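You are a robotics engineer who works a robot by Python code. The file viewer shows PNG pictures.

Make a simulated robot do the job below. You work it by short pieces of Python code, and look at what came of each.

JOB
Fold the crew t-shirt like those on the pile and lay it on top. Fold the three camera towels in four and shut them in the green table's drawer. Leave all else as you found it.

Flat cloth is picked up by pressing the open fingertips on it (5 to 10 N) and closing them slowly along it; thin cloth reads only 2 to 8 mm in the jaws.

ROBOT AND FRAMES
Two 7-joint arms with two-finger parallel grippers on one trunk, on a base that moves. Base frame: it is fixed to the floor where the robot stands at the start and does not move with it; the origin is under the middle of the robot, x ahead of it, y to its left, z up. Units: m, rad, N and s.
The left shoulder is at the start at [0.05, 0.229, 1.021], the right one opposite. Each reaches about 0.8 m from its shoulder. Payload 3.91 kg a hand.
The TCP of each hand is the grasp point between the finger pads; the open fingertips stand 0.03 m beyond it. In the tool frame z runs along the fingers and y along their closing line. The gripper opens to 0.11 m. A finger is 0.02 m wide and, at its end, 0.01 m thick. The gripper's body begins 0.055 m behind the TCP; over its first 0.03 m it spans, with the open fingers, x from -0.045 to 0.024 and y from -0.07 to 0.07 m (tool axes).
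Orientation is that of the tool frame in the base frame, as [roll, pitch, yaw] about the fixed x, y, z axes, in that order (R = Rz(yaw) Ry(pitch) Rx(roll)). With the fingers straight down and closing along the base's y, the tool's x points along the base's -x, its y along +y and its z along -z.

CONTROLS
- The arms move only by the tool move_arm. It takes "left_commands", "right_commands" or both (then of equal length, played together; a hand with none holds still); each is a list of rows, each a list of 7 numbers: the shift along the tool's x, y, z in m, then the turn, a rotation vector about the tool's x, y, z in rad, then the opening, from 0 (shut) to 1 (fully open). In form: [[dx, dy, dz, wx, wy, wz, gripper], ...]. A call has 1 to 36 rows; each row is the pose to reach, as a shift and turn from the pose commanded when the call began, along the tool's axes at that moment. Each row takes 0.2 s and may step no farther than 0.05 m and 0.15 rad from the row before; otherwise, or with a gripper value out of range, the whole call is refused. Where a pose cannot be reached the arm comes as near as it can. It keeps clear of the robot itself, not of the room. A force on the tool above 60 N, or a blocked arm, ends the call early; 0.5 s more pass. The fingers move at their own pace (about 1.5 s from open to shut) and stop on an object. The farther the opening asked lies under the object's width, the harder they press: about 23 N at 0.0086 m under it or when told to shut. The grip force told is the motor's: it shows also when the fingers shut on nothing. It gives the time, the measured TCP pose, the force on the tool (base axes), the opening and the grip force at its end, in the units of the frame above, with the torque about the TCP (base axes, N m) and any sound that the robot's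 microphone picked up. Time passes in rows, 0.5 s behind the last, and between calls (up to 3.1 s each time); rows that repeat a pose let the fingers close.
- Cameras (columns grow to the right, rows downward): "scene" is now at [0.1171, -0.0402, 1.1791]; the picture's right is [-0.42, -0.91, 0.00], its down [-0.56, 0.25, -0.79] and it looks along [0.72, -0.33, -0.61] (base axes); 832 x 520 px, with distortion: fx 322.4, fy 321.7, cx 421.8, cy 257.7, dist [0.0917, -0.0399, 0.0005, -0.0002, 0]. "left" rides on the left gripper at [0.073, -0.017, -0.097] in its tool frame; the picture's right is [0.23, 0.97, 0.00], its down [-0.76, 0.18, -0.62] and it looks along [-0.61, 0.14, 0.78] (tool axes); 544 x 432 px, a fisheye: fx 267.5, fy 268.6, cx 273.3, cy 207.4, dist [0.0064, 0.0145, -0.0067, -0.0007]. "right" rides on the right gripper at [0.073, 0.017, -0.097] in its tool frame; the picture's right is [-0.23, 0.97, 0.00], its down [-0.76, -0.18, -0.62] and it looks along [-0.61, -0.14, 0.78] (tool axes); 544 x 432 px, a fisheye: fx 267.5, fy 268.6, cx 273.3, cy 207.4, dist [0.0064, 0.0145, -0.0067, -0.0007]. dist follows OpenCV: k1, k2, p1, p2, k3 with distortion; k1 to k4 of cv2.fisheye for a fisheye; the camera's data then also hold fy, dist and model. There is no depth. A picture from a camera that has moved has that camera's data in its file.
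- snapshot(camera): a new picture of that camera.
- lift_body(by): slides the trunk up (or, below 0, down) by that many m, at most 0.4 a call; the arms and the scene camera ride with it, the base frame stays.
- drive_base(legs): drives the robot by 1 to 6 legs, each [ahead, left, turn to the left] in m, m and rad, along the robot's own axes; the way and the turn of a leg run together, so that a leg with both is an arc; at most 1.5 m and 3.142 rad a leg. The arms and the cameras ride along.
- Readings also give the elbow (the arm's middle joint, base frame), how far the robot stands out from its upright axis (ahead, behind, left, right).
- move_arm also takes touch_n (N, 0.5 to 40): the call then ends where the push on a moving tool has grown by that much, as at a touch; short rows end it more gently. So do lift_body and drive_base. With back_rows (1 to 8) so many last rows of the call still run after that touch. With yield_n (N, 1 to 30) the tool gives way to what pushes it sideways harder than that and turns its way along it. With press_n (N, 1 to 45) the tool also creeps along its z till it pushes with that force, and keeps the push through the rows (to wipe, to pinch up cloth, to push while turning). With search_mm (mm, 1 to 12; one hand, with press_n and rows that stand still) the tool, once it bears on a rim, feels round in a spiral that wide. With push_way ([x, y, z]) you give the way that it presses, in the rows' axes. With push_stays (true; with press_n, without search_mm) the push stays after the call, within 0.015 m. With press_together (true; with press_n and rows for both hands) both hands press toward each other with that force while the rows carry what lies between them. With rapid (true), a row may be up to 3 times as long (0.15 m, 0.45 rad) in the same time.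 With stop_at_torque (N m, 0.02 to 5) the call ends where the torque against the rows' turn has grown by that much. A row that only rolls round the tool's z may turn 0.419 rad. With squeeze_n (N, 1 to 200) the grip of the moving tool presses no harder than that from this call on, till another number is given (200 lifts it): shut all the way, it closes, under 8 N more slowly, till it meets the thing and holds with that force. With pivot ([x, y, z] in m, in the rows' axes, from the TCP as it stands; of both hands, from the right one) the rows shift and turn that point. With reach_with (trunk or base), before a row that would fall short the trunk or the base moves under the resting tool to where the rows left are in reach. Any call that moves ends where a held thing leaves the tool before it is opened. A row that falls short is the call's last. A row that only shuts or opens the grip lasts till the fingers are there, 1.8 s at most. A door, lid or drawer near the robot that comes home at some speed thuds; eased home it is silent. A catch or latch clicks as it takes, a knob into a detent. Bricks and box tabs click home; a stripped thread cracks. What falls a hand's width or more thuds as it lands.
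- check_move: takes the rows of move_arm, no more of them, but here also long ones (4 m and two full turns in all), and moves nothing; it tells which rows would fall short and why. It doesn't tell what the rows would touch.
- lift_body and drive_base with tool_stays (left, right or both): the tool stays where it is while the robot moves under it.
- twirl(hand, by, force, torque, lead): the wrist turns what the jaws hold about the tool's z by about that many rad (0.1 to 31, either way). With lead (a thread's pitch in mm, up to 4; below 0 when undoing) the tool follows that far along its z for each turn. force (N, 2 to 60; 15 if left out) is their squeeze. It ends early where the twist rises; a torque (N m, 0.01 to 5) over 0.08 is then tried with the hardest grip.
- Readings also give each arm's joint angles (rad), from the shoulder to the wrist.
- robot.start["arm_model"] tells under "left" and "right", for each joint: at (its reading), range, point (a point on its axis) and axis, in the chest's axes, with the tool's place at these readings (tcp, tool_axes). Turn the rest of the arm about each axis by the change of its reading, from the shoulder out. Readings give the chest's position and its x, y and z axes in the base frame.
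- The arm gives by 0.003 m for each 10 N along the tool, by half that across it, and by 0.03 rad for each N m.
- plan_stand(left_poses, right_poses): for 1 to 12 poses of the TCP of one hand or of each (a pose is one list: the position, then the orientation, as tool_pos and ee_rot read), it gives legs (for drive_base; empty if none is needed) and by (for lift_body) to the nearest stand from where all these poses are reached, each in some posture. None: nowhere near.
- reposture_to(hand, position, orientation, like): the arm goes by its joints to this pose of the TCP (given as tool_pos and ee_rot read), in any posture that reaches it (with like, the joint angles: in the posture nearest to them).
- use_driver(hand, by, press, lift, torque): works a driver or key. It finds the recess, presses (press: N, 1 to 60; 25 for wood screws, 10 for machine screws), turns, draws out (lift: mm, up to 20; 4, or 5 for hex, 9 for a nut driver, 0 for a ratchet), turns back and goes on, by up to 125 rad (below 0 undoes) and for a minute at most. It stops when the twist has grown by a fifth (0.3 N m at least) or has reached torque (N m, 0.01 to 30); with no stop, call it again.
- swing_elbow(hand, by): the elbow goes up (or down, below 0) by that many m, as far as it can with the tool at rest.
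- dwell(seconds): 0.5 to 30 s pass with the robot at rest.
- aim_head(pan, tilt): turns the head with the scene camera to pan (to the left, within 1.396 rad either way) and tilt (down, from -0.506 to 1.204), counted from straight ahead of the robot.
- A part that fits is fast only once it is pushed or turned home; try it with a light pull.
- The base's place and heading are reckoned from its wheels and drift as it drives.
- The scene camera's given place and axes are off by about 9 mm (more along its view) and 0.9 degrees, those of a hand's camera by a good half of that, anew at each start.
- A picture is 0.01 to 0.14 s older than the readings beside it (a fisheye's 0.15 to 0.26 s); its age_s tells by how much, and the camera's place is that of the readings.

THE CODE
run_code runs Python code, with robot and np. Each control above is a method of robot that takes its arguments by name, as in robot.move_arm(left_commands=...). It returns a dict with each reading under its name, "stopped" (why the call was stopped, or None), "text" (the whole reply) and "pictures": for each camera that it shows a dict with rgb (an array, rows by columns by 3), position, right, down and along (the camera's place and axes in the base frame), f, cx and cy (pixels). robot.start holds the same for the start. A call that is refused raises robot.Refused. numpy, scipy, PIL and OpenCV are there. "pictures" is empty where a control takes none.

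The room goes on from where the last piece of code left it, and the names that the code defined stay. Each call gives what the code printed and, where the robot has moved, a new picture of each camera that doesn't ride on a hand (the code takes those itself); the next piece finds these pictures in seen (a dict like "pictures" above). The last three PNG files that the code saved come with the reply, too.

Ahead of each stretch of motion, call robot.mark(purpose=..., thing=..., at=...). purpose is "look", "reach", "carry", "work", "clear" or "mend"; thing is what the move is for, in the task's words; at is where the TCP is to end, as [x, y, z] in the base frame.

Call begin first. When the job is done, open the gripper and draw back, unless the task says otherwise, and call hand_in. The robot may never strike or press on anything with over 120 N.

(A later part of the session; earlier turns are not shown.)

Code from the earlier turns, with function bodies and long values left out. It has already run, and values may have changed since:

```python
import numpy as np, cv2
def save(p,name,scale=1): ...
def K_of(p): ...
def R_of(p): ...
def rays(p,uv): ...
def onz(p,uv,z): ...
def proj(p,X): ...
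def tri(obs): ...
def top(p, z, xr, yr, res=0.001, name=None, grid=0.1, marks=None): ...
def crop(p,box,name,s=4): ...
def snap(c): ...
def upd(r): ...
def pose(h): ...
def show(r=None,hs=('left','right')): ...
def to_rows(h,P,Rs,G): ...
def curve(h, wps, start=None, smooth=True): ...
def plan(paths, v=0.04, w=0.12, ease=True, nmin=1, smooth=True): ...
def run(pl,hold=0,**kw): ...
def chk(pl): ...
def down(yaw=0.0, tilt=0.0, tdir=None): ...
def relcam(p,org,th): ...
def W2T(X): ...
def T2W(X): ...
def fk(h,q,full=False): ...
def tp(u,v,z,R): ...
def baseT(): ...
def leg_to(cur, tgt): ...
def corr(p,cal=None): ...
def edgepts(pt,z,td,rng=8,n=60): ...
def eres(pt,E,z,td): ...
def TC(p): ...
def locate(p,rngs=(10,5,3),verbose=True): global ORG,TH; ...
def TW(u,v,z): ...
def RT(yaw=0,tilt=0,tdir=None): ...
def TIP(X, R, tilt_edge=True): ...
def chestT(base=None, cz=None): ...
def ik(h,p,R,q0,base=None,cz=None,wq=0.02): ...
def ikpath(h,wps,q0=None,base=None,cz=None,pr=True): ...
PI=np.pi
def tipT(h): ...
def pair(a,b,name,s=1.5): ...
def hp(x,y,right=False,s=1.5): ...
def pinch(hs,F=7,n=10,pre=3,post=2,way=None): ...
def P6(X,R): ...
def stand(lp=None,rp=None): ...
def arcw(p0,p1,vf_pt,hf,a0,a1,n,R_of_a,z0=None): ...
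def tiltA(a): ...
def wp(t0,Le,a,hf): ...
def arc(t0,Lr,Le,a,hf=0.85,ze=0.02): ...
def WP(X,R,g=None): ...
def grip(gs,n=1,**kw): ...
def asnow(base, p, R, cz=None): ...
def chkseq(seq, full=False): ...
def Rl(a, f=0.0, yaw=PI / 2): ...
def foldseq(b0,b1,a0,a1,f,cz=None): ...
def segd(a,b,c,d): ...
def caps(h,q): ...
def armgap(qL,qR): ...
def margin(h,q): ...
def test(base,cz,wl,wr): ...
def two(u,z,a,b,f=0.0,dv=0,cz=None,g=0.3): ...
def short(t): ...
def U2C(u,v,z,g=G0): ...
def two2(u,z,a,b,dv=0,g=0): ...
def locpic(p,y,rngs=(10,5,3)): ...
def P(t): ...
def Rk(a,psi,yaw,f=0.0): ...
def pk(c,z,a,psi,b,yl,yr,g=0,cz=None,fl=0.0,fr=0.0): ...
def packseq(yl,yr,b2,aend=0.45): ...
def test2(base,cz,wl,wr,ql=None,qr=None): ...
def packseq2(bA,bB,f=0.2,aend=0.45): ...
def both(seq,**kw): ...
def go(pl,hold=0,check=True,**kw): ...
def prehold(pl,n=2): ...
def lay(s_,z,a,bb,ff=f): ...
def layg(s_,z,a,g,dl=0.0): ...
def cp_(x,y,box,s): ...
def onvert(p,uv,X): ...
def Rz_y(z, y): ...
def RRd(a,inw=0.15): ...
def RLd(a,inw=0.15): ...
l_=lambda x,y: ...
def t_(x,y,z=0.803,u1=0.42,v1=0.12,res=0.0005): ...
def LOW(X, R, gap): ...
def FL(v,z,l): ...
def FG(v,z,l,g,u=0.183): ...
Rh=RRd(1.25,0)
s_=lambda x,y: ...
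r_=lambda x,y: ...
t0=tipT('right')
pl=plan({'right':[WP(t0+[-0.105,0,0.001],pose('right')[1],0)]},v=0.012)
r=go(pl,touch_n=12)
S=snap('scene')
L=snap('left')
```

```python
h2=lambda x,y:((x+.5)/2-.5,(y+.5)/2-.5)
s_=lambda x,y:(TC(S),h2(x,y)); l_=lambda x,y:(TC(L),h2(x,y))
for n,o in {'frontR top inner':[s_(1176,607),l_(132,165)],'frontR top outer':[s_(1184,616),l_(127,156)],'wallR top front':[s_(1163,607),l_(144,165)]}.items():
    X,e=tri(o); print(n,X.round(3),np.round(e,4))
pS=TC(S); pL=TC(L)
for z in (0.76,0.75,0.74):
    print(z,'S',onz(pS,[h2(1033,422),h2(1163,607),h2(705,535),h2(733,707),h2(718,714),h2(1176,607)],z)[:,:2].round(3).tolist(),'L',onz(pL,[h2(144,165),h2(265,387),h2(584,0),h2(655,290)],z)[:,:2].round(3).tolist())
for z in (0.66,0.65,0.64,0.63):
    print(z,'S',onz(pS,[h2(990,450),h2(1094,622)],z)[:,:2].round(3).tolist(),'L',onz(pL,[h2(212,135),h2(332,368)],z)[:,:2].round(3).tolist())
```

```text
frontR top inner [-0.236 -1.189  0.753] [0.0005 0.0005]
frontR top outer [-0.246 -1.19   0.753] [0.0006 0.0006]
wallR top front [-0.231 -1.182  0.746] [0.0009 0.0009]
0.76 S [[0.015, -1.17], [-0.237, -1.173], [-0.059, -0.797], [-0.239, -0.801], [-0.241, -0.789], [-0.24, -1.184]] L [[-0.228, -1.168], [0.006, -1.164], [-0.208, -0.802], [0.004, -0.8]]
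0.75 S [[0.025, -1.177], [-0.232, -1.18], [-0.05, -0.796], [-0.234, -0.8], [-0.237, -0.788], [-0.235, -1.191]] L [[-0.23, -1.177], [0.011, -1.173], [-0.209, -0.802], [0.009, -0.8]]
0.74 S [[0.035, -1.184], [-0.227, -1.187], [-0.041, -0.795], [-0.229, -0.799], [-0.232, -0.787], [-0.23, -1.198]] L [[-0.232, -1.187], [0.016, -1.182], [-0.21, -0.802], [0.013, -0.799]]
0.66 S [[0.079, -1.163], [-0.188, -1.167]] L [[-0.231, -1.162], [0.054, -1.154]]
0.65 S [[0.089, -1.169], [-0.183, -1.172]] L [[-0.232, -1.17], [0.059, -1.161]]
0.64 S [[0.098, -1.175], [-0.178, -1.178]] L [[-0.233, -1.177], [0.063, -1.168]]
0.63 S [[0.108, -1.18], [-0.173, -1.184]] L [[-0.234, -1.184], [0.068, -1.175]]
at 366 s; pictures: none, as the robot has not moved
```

```python
def layA(u=-0.125,dz=0,dv=0): return [WP([u,v+dv,z+dz],RT(0,l,-PI/2),0) for v,z,l in [(-1.08,0.90,0.2),(-1.135,0.80,0.25),(-1.12,0.765,0.3),(-1.08,0.72,0.5),(-1.045,0.68,0.7),(-1.028,0.660,0.8)]]
def layB(u=-0.125,dz=0,dv=0): return [WP([u,v+dv,z+dz],RT(0,l,-PI/2),0) for v,z,l in [(-0.85,0.90,0.0),(-0.85,0.80,-0.15),(-0.862,0.765,-0.25),(-0.90,0.72,-0.4),(-0.932,0.68,-0.55),(-0.948,0.660,-0.6),(-0.985,0.665,-0.5)]]
for b in [tuple(baseT()),(-0.58,-0.88,-0.45),(-0.58,-0.92,-0.4)]:
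  for cz in (1.11,1.0):
    print(np.round(b,2),cz,short(chkseq([(b,cz,w,None) for w in layA()])),'//',short(chkseq([(b,cz,w,None) for w in layB()])))
```

```text
[-0.6 -0.8 -0.5] 1.11 every row is in reach // left : row 6, 7 (row 6: the arm is stretched
[-0.6 -0.8 -0.5] 1.0 every row is in reach // every row is in reach
[-0.58 -0.88 -0.45] 1.11 every row is in reach // every row is in reach
[-0.58 -0.88 -0.45] 1.0 every row is in reach // every row is in reach
[-0.58 -0.92 -0.4 ] 1.11 every row is in reach // every row is in reach
[-0.58 -0.92 -0.4 ] 1.0 every row is in reach // every row is in reach
at 366 s; pictures: scene
```

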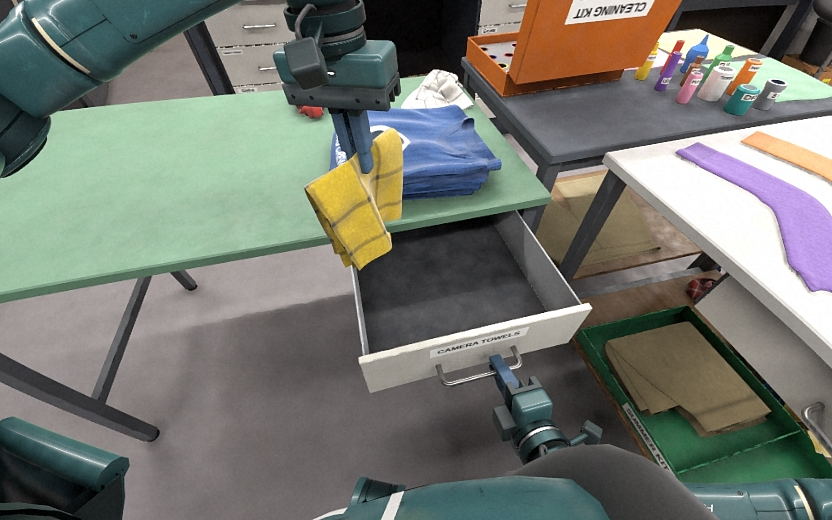

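```python
robot.mark(purpose='clear',thing="green table's drawer, handle",at=[float(a) for a in T2W([-0.36,-1.26,0.95])])
t0=tipT('right')
r=go(plan({'right':[WP(t0+[0.003,0,0.001],Rh,0.28)]},nmin=2,ease=False))
A=layA(-0.11); Rpark=RT(PI/2-0.5,0.4,0.0)
pl=plan({'right':[WP(t0+[-0.035,-0.005,0.012],Rh,0.3),WP([-0.33,-1.13,0.78],RT(PI/2-0.2,0.9,0.0),0.3),WP([-0.36,-1.26,0.93],Rpark,0.3)],
         'left':[WP([-0.105,-0.88,0.99],RT(-0.4,0.08,-PI/2),0),A[0],A[1]]},v=0.035,w=0.13)
robot.mark(purpose='carry',thing='folded yellow camera towel, into the drawer',at=[float(a) for a in A[-1][0]])
r=go(pl); show(r)
S=snap('scene'); L=snap('left'); crop(S,(330,120,630,400),'Sc.png',4); save(L,'L.png',2)
```

```text
t 371.0 stopped: None base [0.0506, -0.1765, -0.65] chest [0.0531, -0.1801, 1.1128]
  left [0.4903, -0.5736, 0.829] [-2.894, 0.002, 2.986] F [0.1, -0.1, -0.3] gap 0.0045 gf 23.1 q [1.318, -0.023, -1.428, 0.829, 1.342, -1.265, 1.325]
  right [0.2112, -0.6657, 0.9577] [-2.792, 0.195, -2.192] F [0.1, -0.2, 0.1] gap 0.0338 gf 0.1 q [1.944, 1.354, -1.909, 2.164, 1.536, -1.168, -0.744]
at 371 s; pictures: scene, Sc.png, L.png
```

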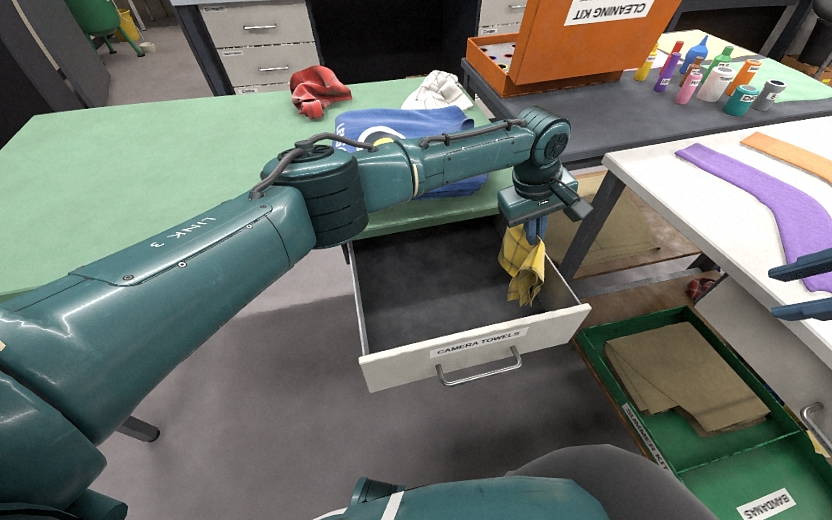

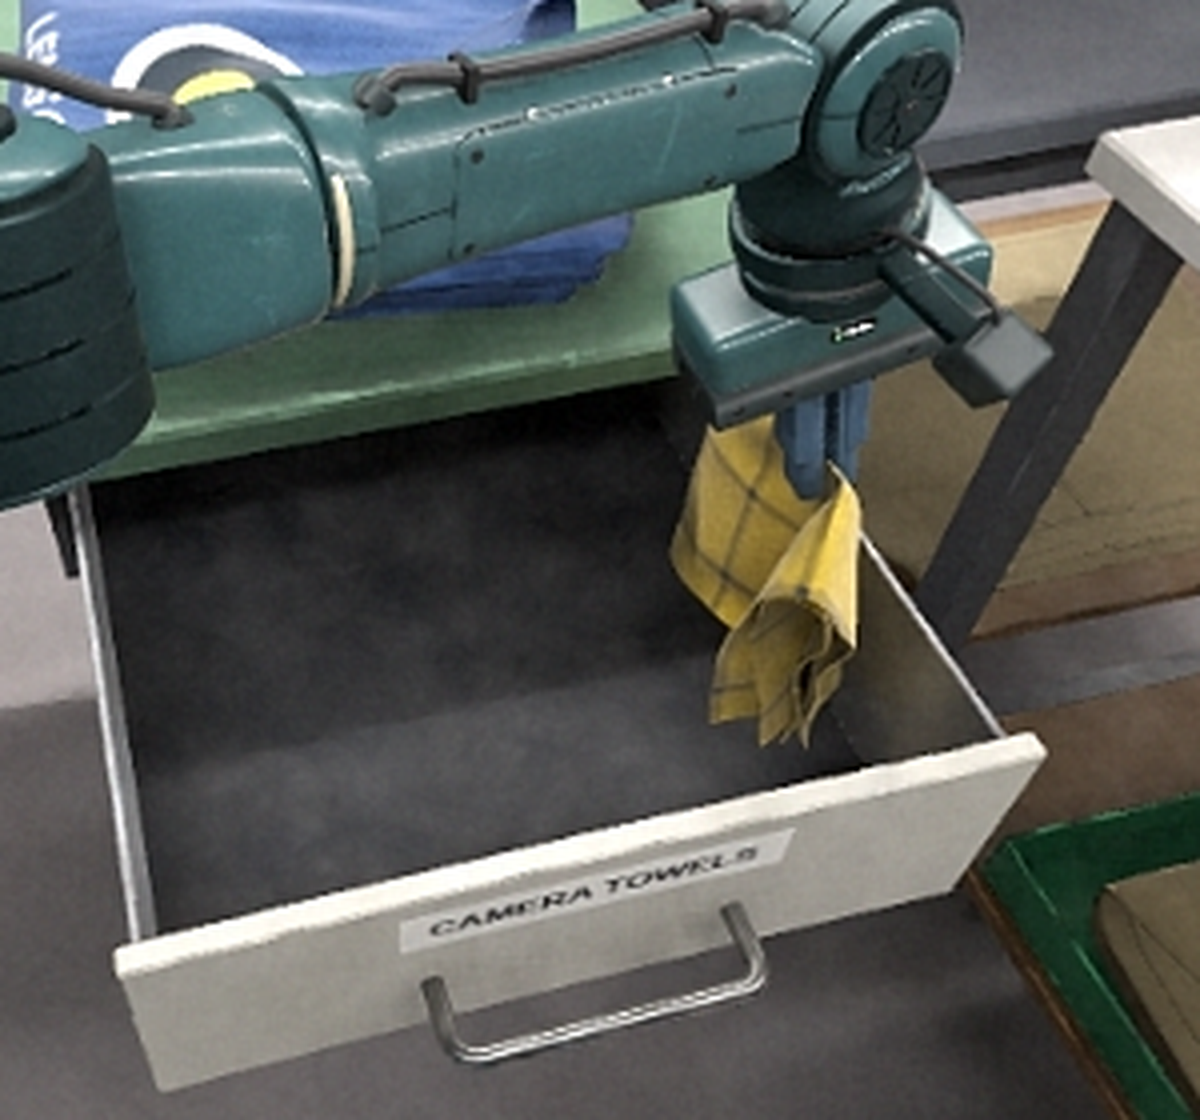

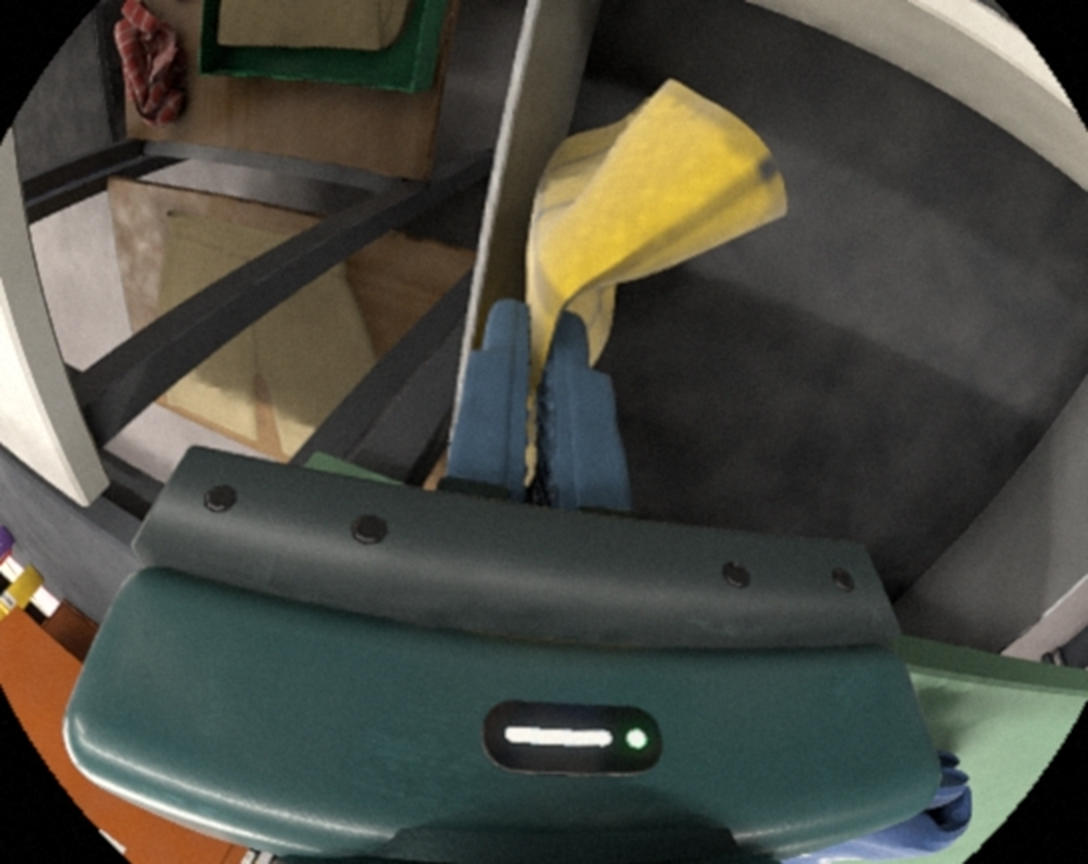

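```python
def layB(u=-0.11,dz=0,dv=0): return [WP([u,v+dv,z+dz],RT(0,l,-PI/2),0) for v,z,l in [(-0.865,0.795,-0.05),(-0.878,0.765,-0.15),(-0.915,0.72,-0.35),(-0.948,0.68,-0.55),(-0.965,0.660,-0.65),(-1.0,0.662,-0.55)]]
b=tuple(baseT())
for cz in (1.05,1.02,0.99): print(cz,short(chkseq([(b,cz,w,None) for w in layB()])))
```

```text
1.05 left : row 5, 6 (row 5: the arm is stretched
1.02 left : row 6 (row 6: joint 2, 4 at its end (1 is at the shoulder)
0.99 left : row 6 (row 6: the arm is stretched
at 372 s; pictures: scene
```

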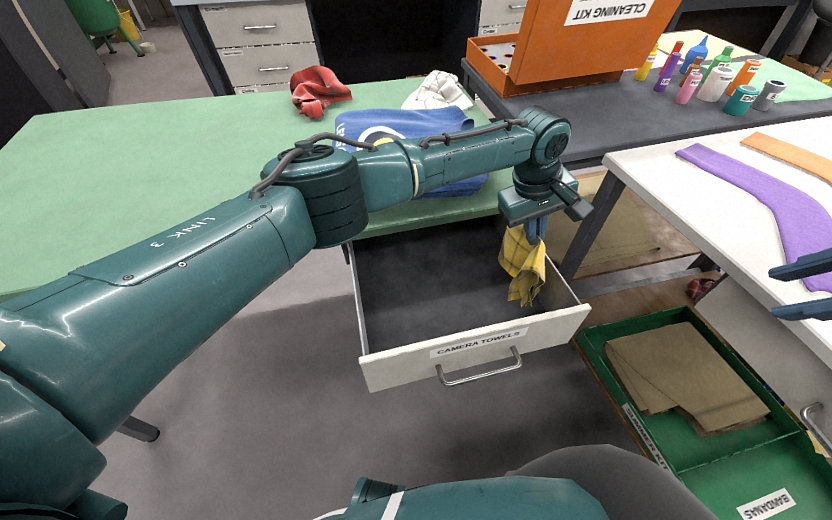

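```python
B=layB()
robot.mark(purpose='carry',thing='folded yellow camera towel, into the drawer',at=[float(a) for a in B[4][0]])
r=go(plan({'left':[WP([-0.11,-1.0,0.865],RT(0,0.1,-PI/2),0),WP([-0.11,-0.865,0.895],RT(0,-0.05,-PI/2),0)]},v=0.03))
r=upd(robot.lift_body(by=-0.10)); print(r['stopped'],tipT('left'))
S1=snap('scene')
r=go(plan({'left':B[1:4]},v=0.015,w=0.1)); show(r,['left'])
S=snap('scene'); L=snap('left'); crop(S1,(300,100,600,380),'Sb.png',3); crop(S,(300,100,600,380),'Sc.png',4); save(L,'L.png',2)
```

```text
None [-0.11081951 -0.86513434  0.7965328 ]
t 378.7 stopped: None base [0.0506, -0.1765, -0.65] chest [0.0528, -0.1802, 1.0125]
  left [0.5139, -0.4118, 0.7038] [2.593, -0.002, 2.997] F [0.0, 0.3, -0.4] gap 0.0043 gf 23.0 q [1.34, 0.024, -1.686, 0.862, 1.363, -1.868, 1.367]
at 379 s; pictures: scene, Sb.png, Sc.png, L.png
```

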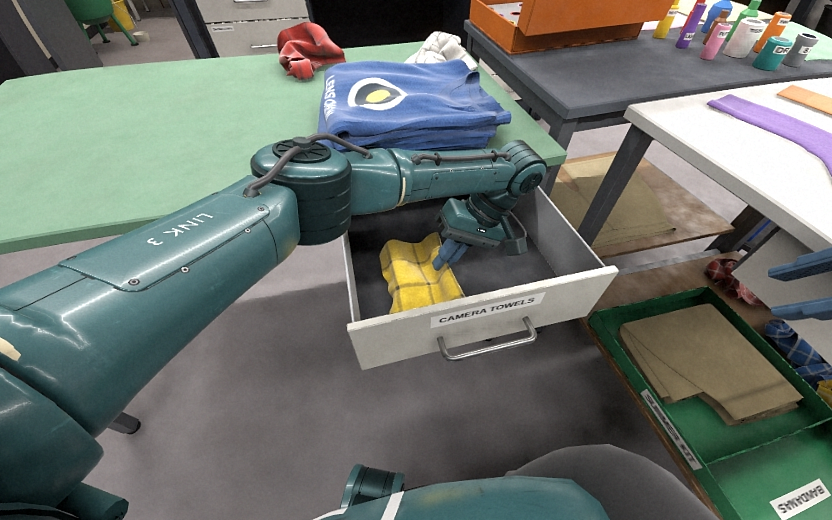

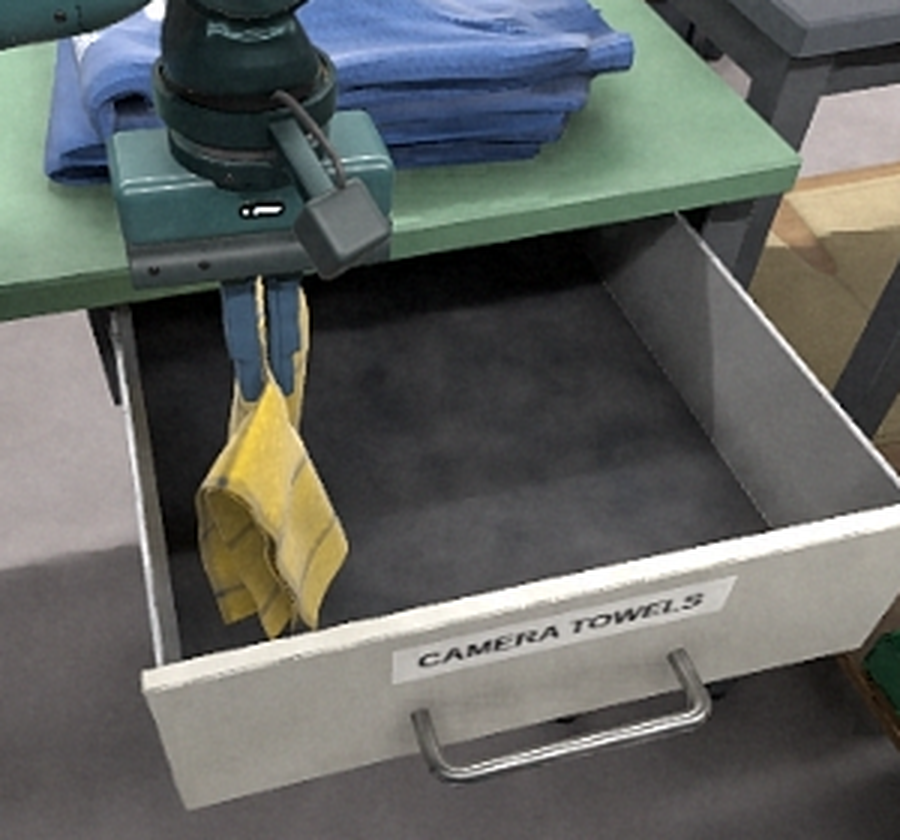

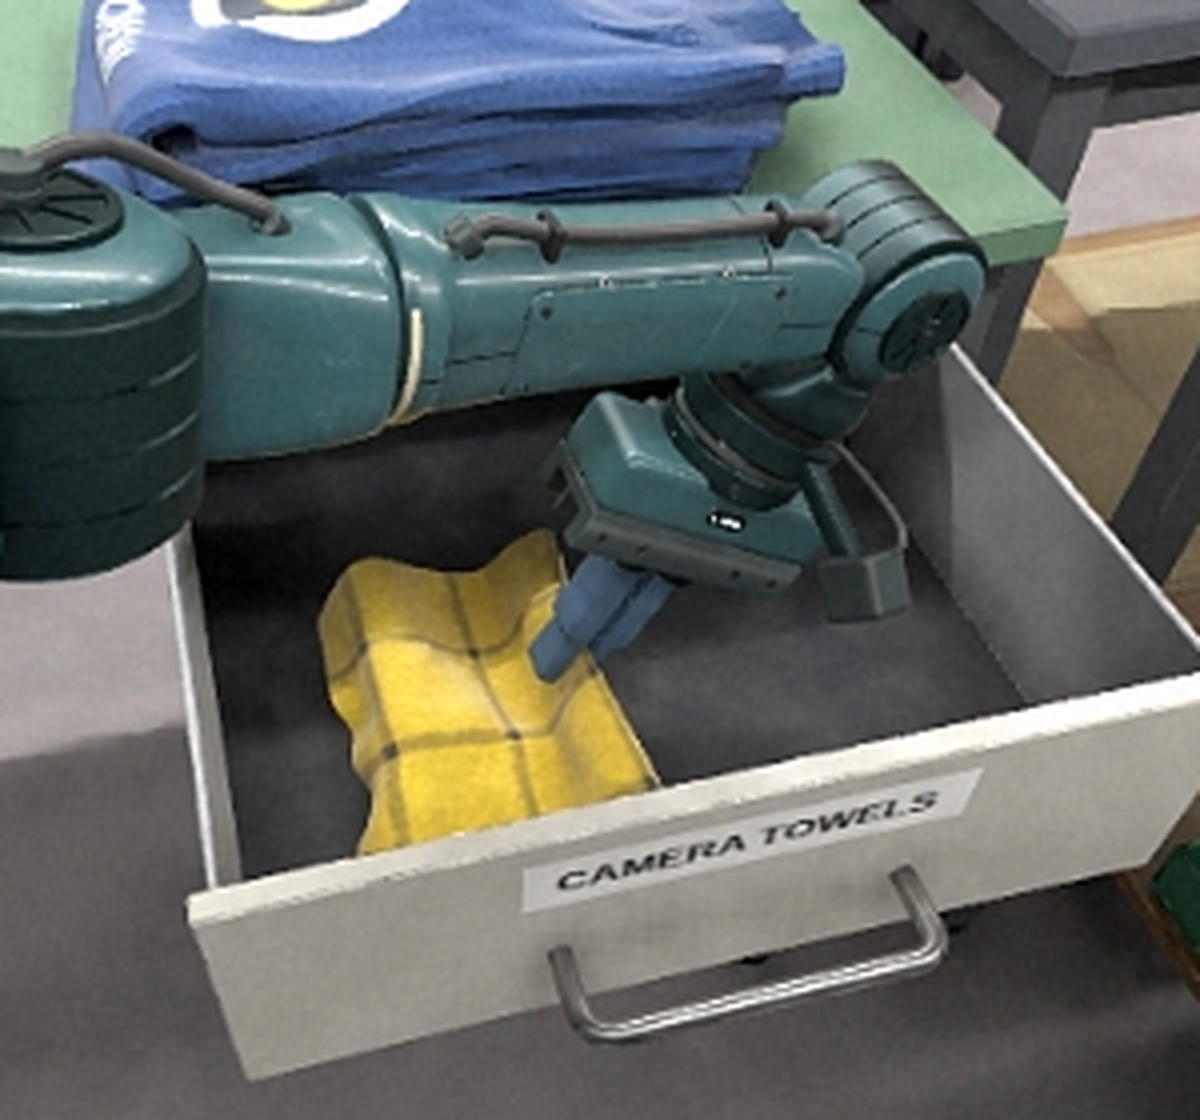

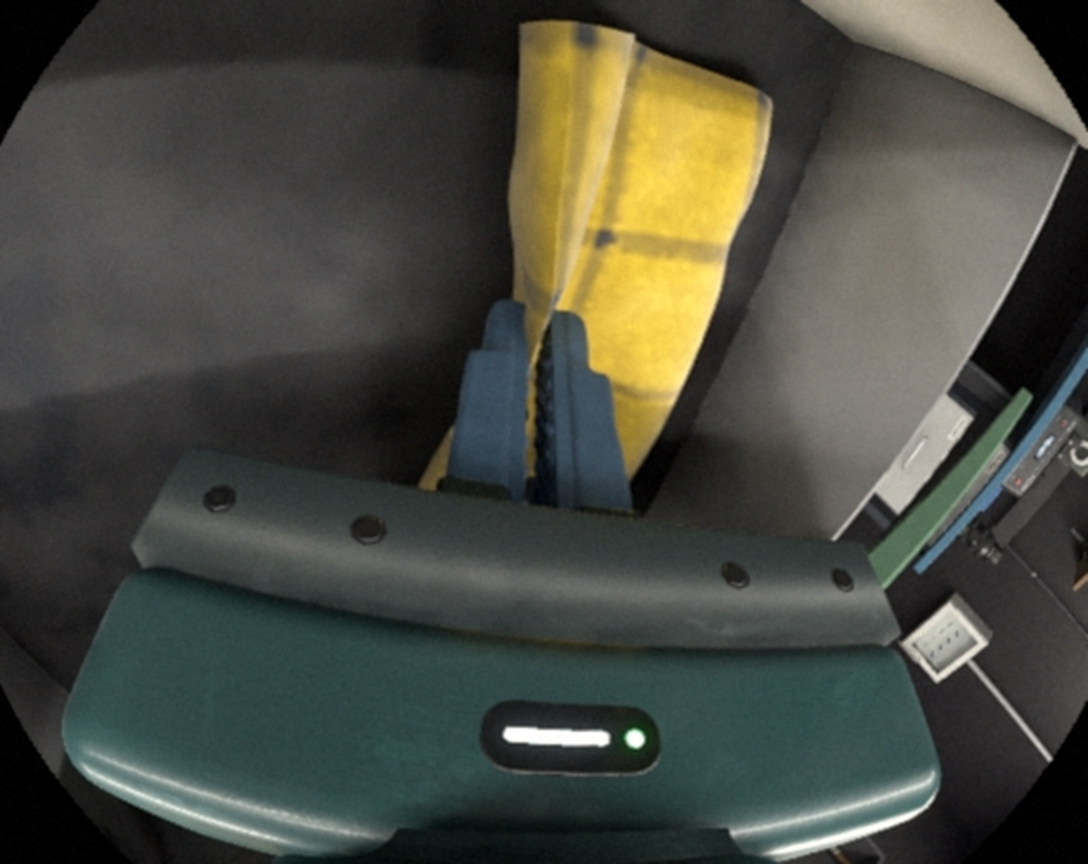

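```python
r=go(plan({'left':[WP([-0.11,-0.968,0.670],RT(0,-0.55,-PI/2),0),WP([-0.11,-0.985,0.662],RT(0,-0.5,-PI/2),0)]},v=0.01,w=0.1)); show(r,['left'])
S=snap('scene'); L=snap('left'); R=snap('right'); crop(S,(350,190,530,340),'Sc.png',6); save(L,'L.png',2)
```

```text
t 380.4 stopped: None base [0.0506, -0.1764, -0.65] chest [0.0528, -0.1801, 1.0125]
  left [0.51, -0.4474, 0.6883] [2.636, 0.007, 2.99] F [0.2, 0.7, 0.8] gap 0.0045 gf 23.0 q [1.311, -0.141, -1.686, 0.585, 1.326, -1.794, 1.255]
at 380 s; pictures: scene, Sc.png, L.png
```

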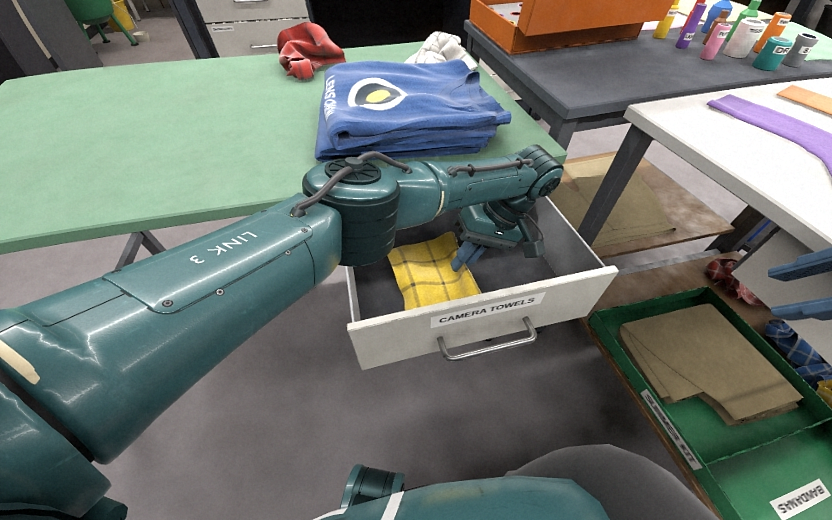

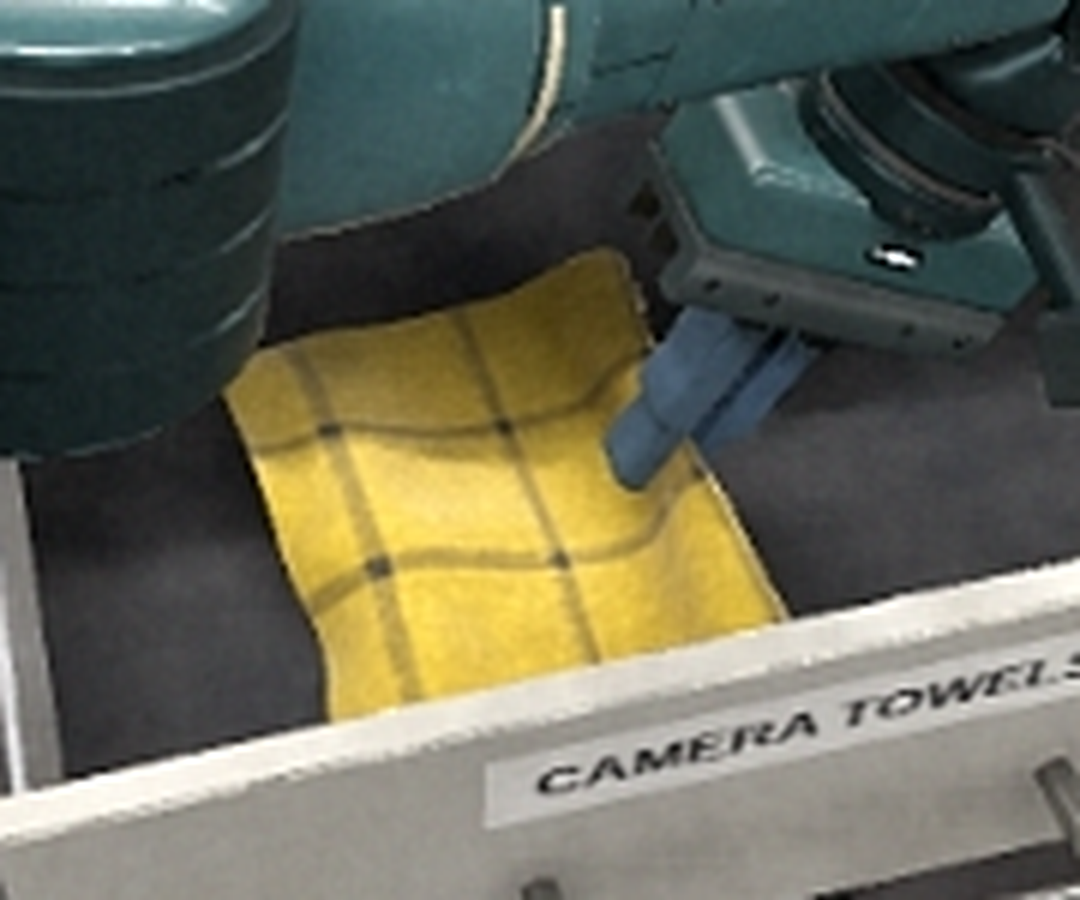

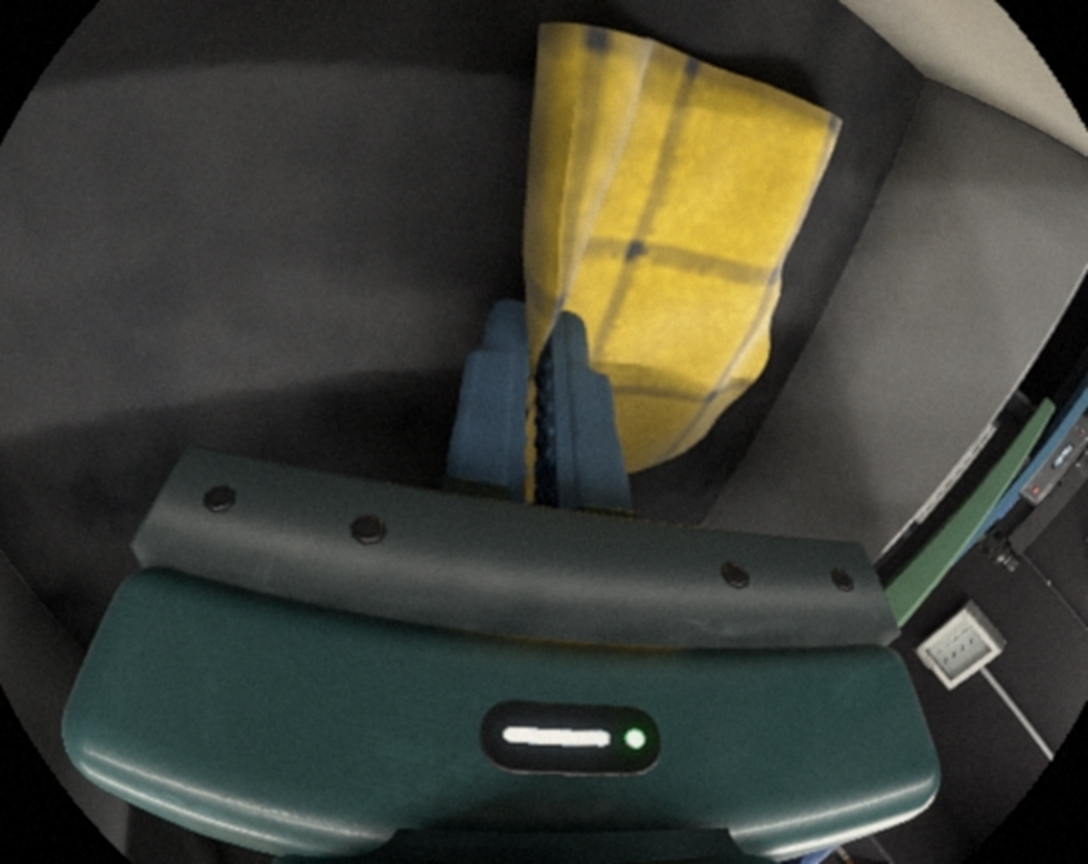

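```python
robot.mark(purpose='mend',thing='folded yellow camera towel: tucked edge',at=[float(a) for a in TIP([-0.11,-0.858,0.81],RT(0,-0.05,-PI/2))])
r=go(plan({'left':[WP([-0.11,-0.975,0.72],RT(0,-0.5,-PI/2),0),WP([-0.11,-0.94,0.785],RT(0,-0.35,-PI/2),0),WP([-0.11,-0.895,0.82],RT(0,-0.15,-PI/2),0),WP([-0.11,-0.858,0.812],RT(0,-0.05,-PI/2),0)]},v=0.02,w=0.1)); show(r,['left'])
S=snap('scene'); L=snap('left'); crop(S,(330,180,510,340),'Sc.png',6); save(L,'L.png',2)
```

```text
t 383.5 stopped: None base [0.0506, -0.1765, -0.65] chest [0.0528, -0.1801, 1.013]
  left [0.5308, -0.3084, 0.8414] [3.096, -0.004, 2.986] F [0.0, -0.1, -0.4] gap 0.0043 gf 23.4 q [1.599, 0.749, -1.55, 1.775, 1.6, -1.653, 1.52]
at 384 s; pictures: scene, Sc.png, L.png
```

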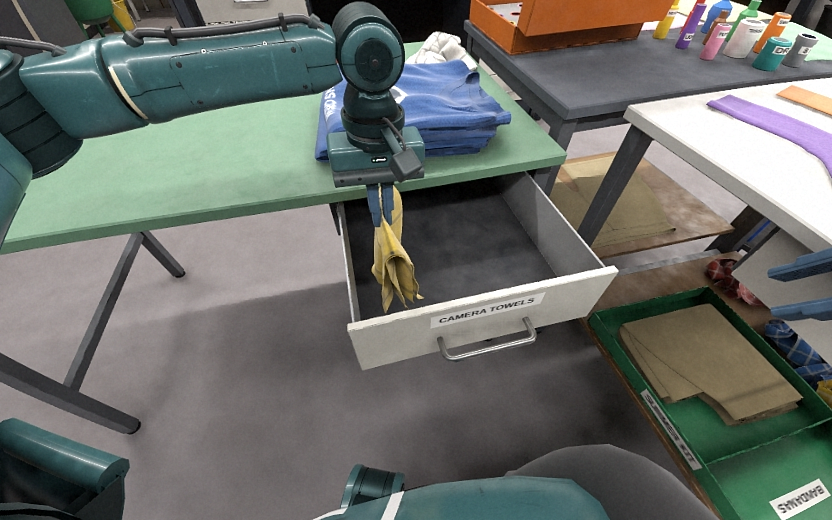

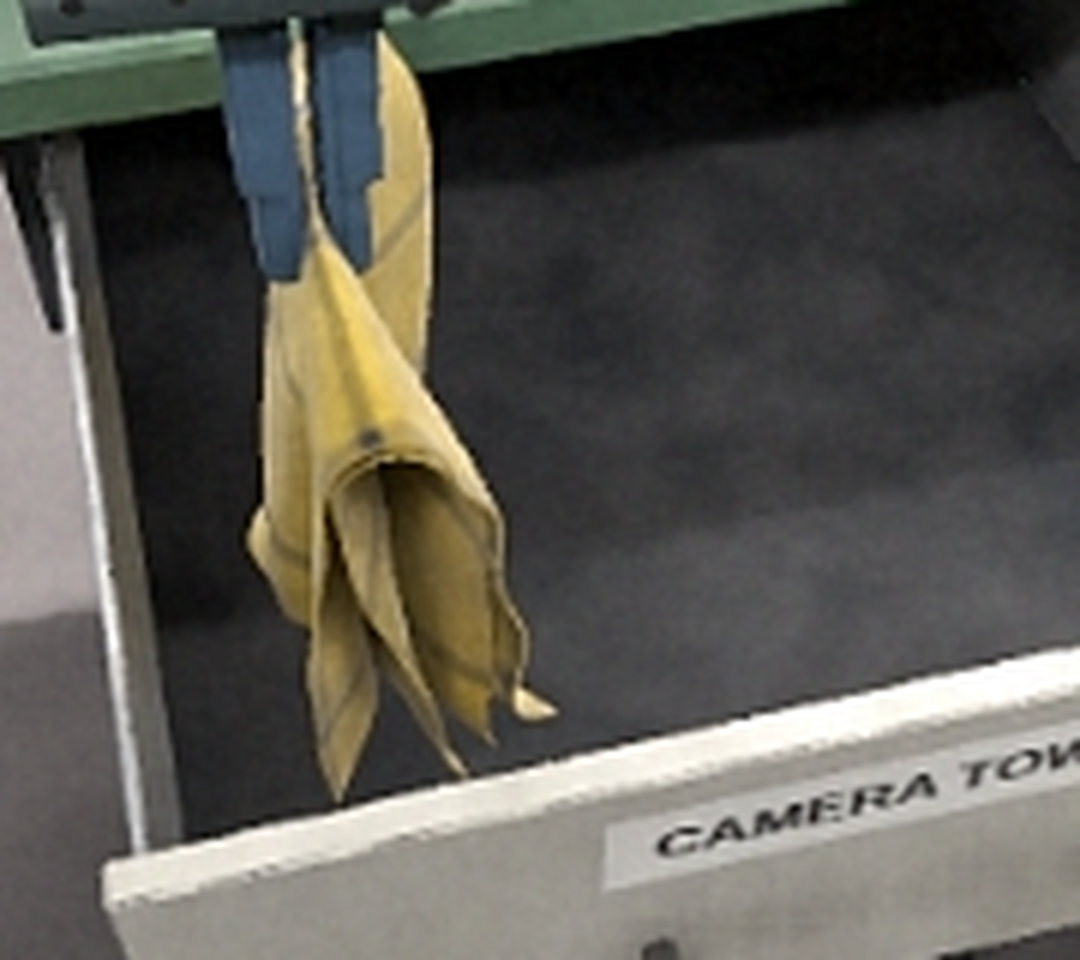

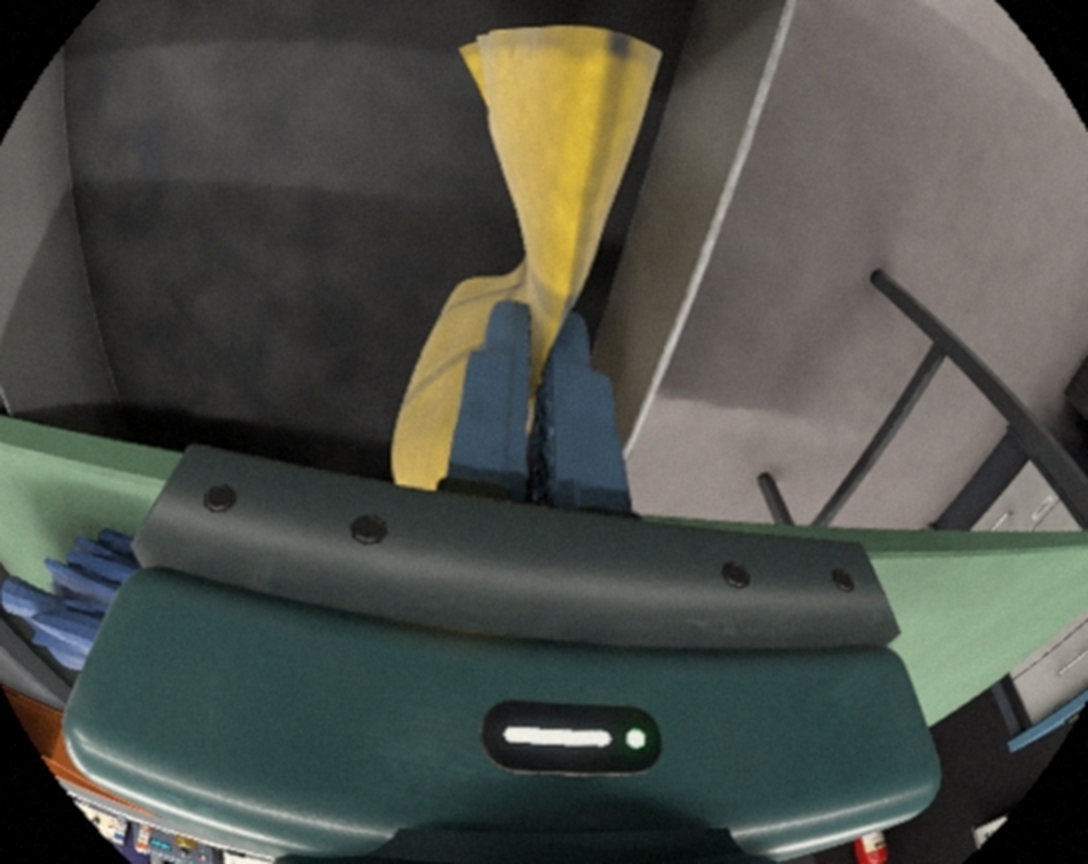

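```python
def LA(v,z,l,g=0,u=-0.11): return WP([u,v,z],RT(0,l,-PI/2),g)
robot.mark(purpose='carry',thing='folded yellow camera towel, into the drawer',at=[float(a) for a in LA(-1.005,0.668,0.8)[0]])
r=go(plan({'left':[LA(-0.98,0.825,0.05),LA(-1.10,0.82,0.2),LA(-1.122,0.803,0.25)]},v=0.025,w=0.1))
S1=snap('scene')
r=go(plan({'left':[LA(-1.098,0.783,0.35),LA(-1.062,0.757,0.5),LA(-1.03,0.72,0.68)]},v=0.014,w=0.1)); show(r,['left'])
S=snap('scene'); L=snap('left'); crop(S1,(440,170,620,330),'Sb.png',5); crop(S,(420,170,600,330),'Sc.png',6); save(L,'L.png',2)
```

```text
t 389.1 stopped: None base [0.0506, -0.1765, -0.65] chest [0.0528, -0.18, 1.0133]
  left [0.5073, -0.4591, 0.743] [-2.456, 0.002, 2.995] F [0.1, -0.1, -0.3] gap 0.004 gf 22.8 q [1.211, 0.641, -1.466, 1.639, 1.337, -0.794, 1.471]
at 389 s; pictures: scene, Sb.png, Sc.png, L.png
```

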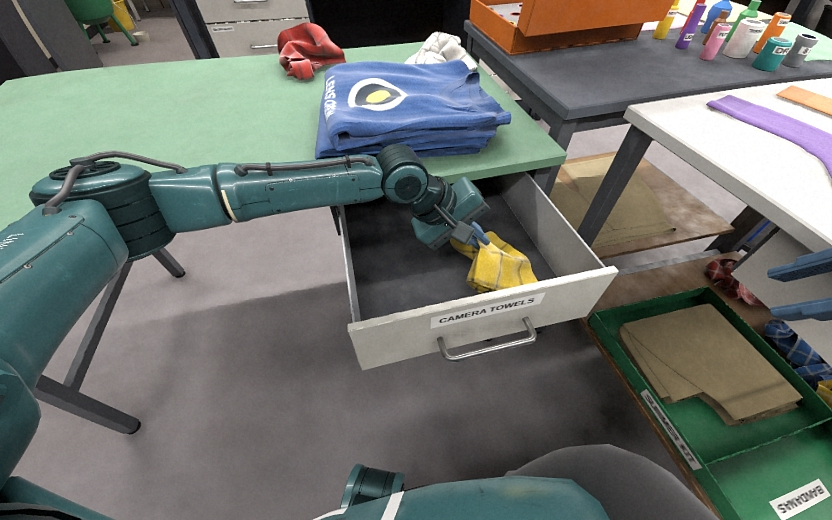

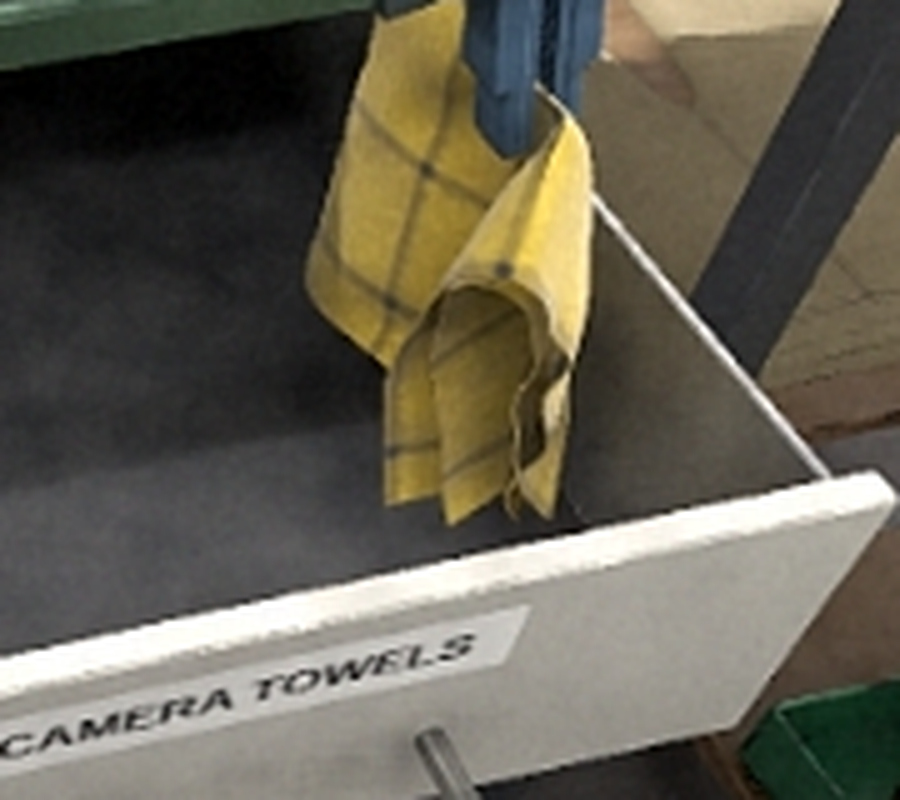

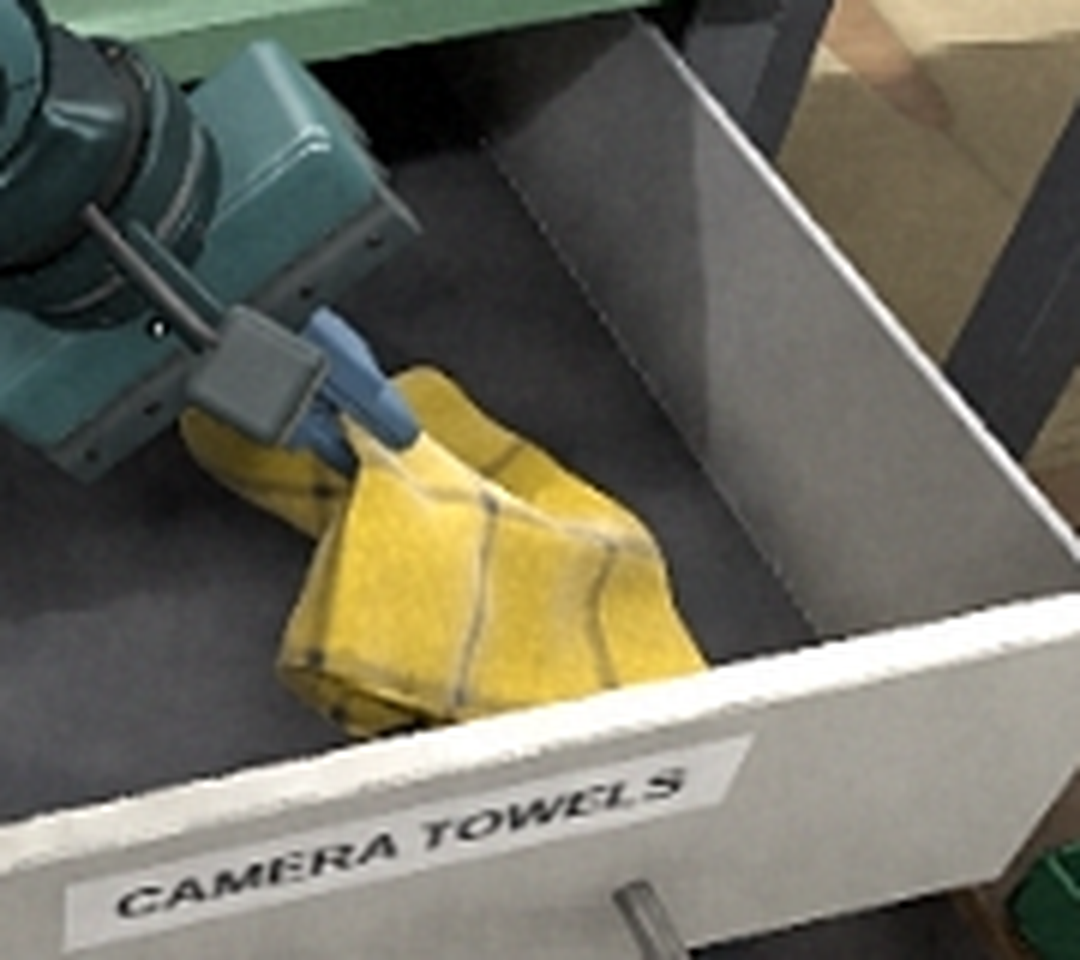

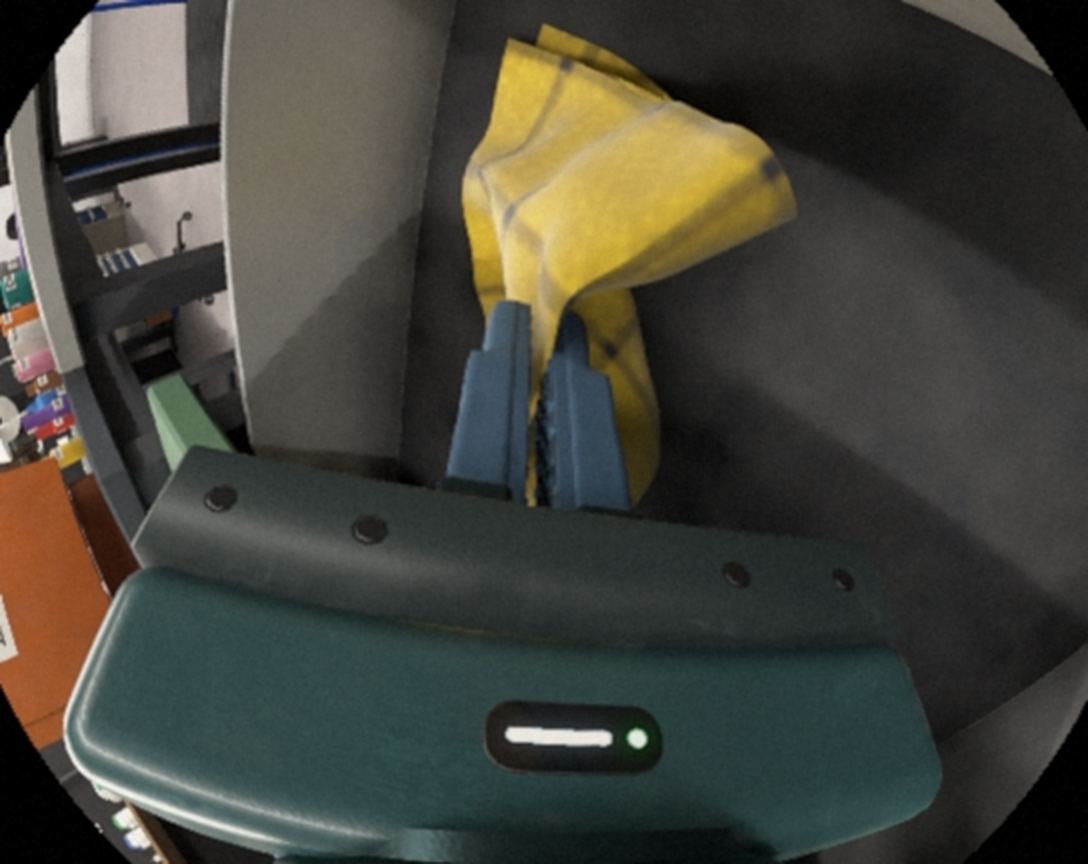

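```python
r=go(plan({'left':[LA(-1.01,0.69,0.78),LA(-0.998,0.667,0.82)]},v=0.011,w=0.1)); show(r,['left'])
S=snap('scene'); L=snap('left'); R=snap('right'); crop(S,(410,170,590,330),'Sc.png',6); save(L,'L.png',2)
```

```text
t 391.2 stopped: None base [0.0506, -0.1765, -0.65] chest [0.0529, -0.1799, 1.0123]
  left [0.5131, -0.4241, 0.688] [-2.328, -0.002, 2.986] F [0.2, -0.3, 0.5] gap 0.004 gf 23.0 q [1.051, 0.752, -1.478, 1.648, 1.384, -0.541, 1.281]
at 391 s; pictures: scene, Sc.png, L.png
```

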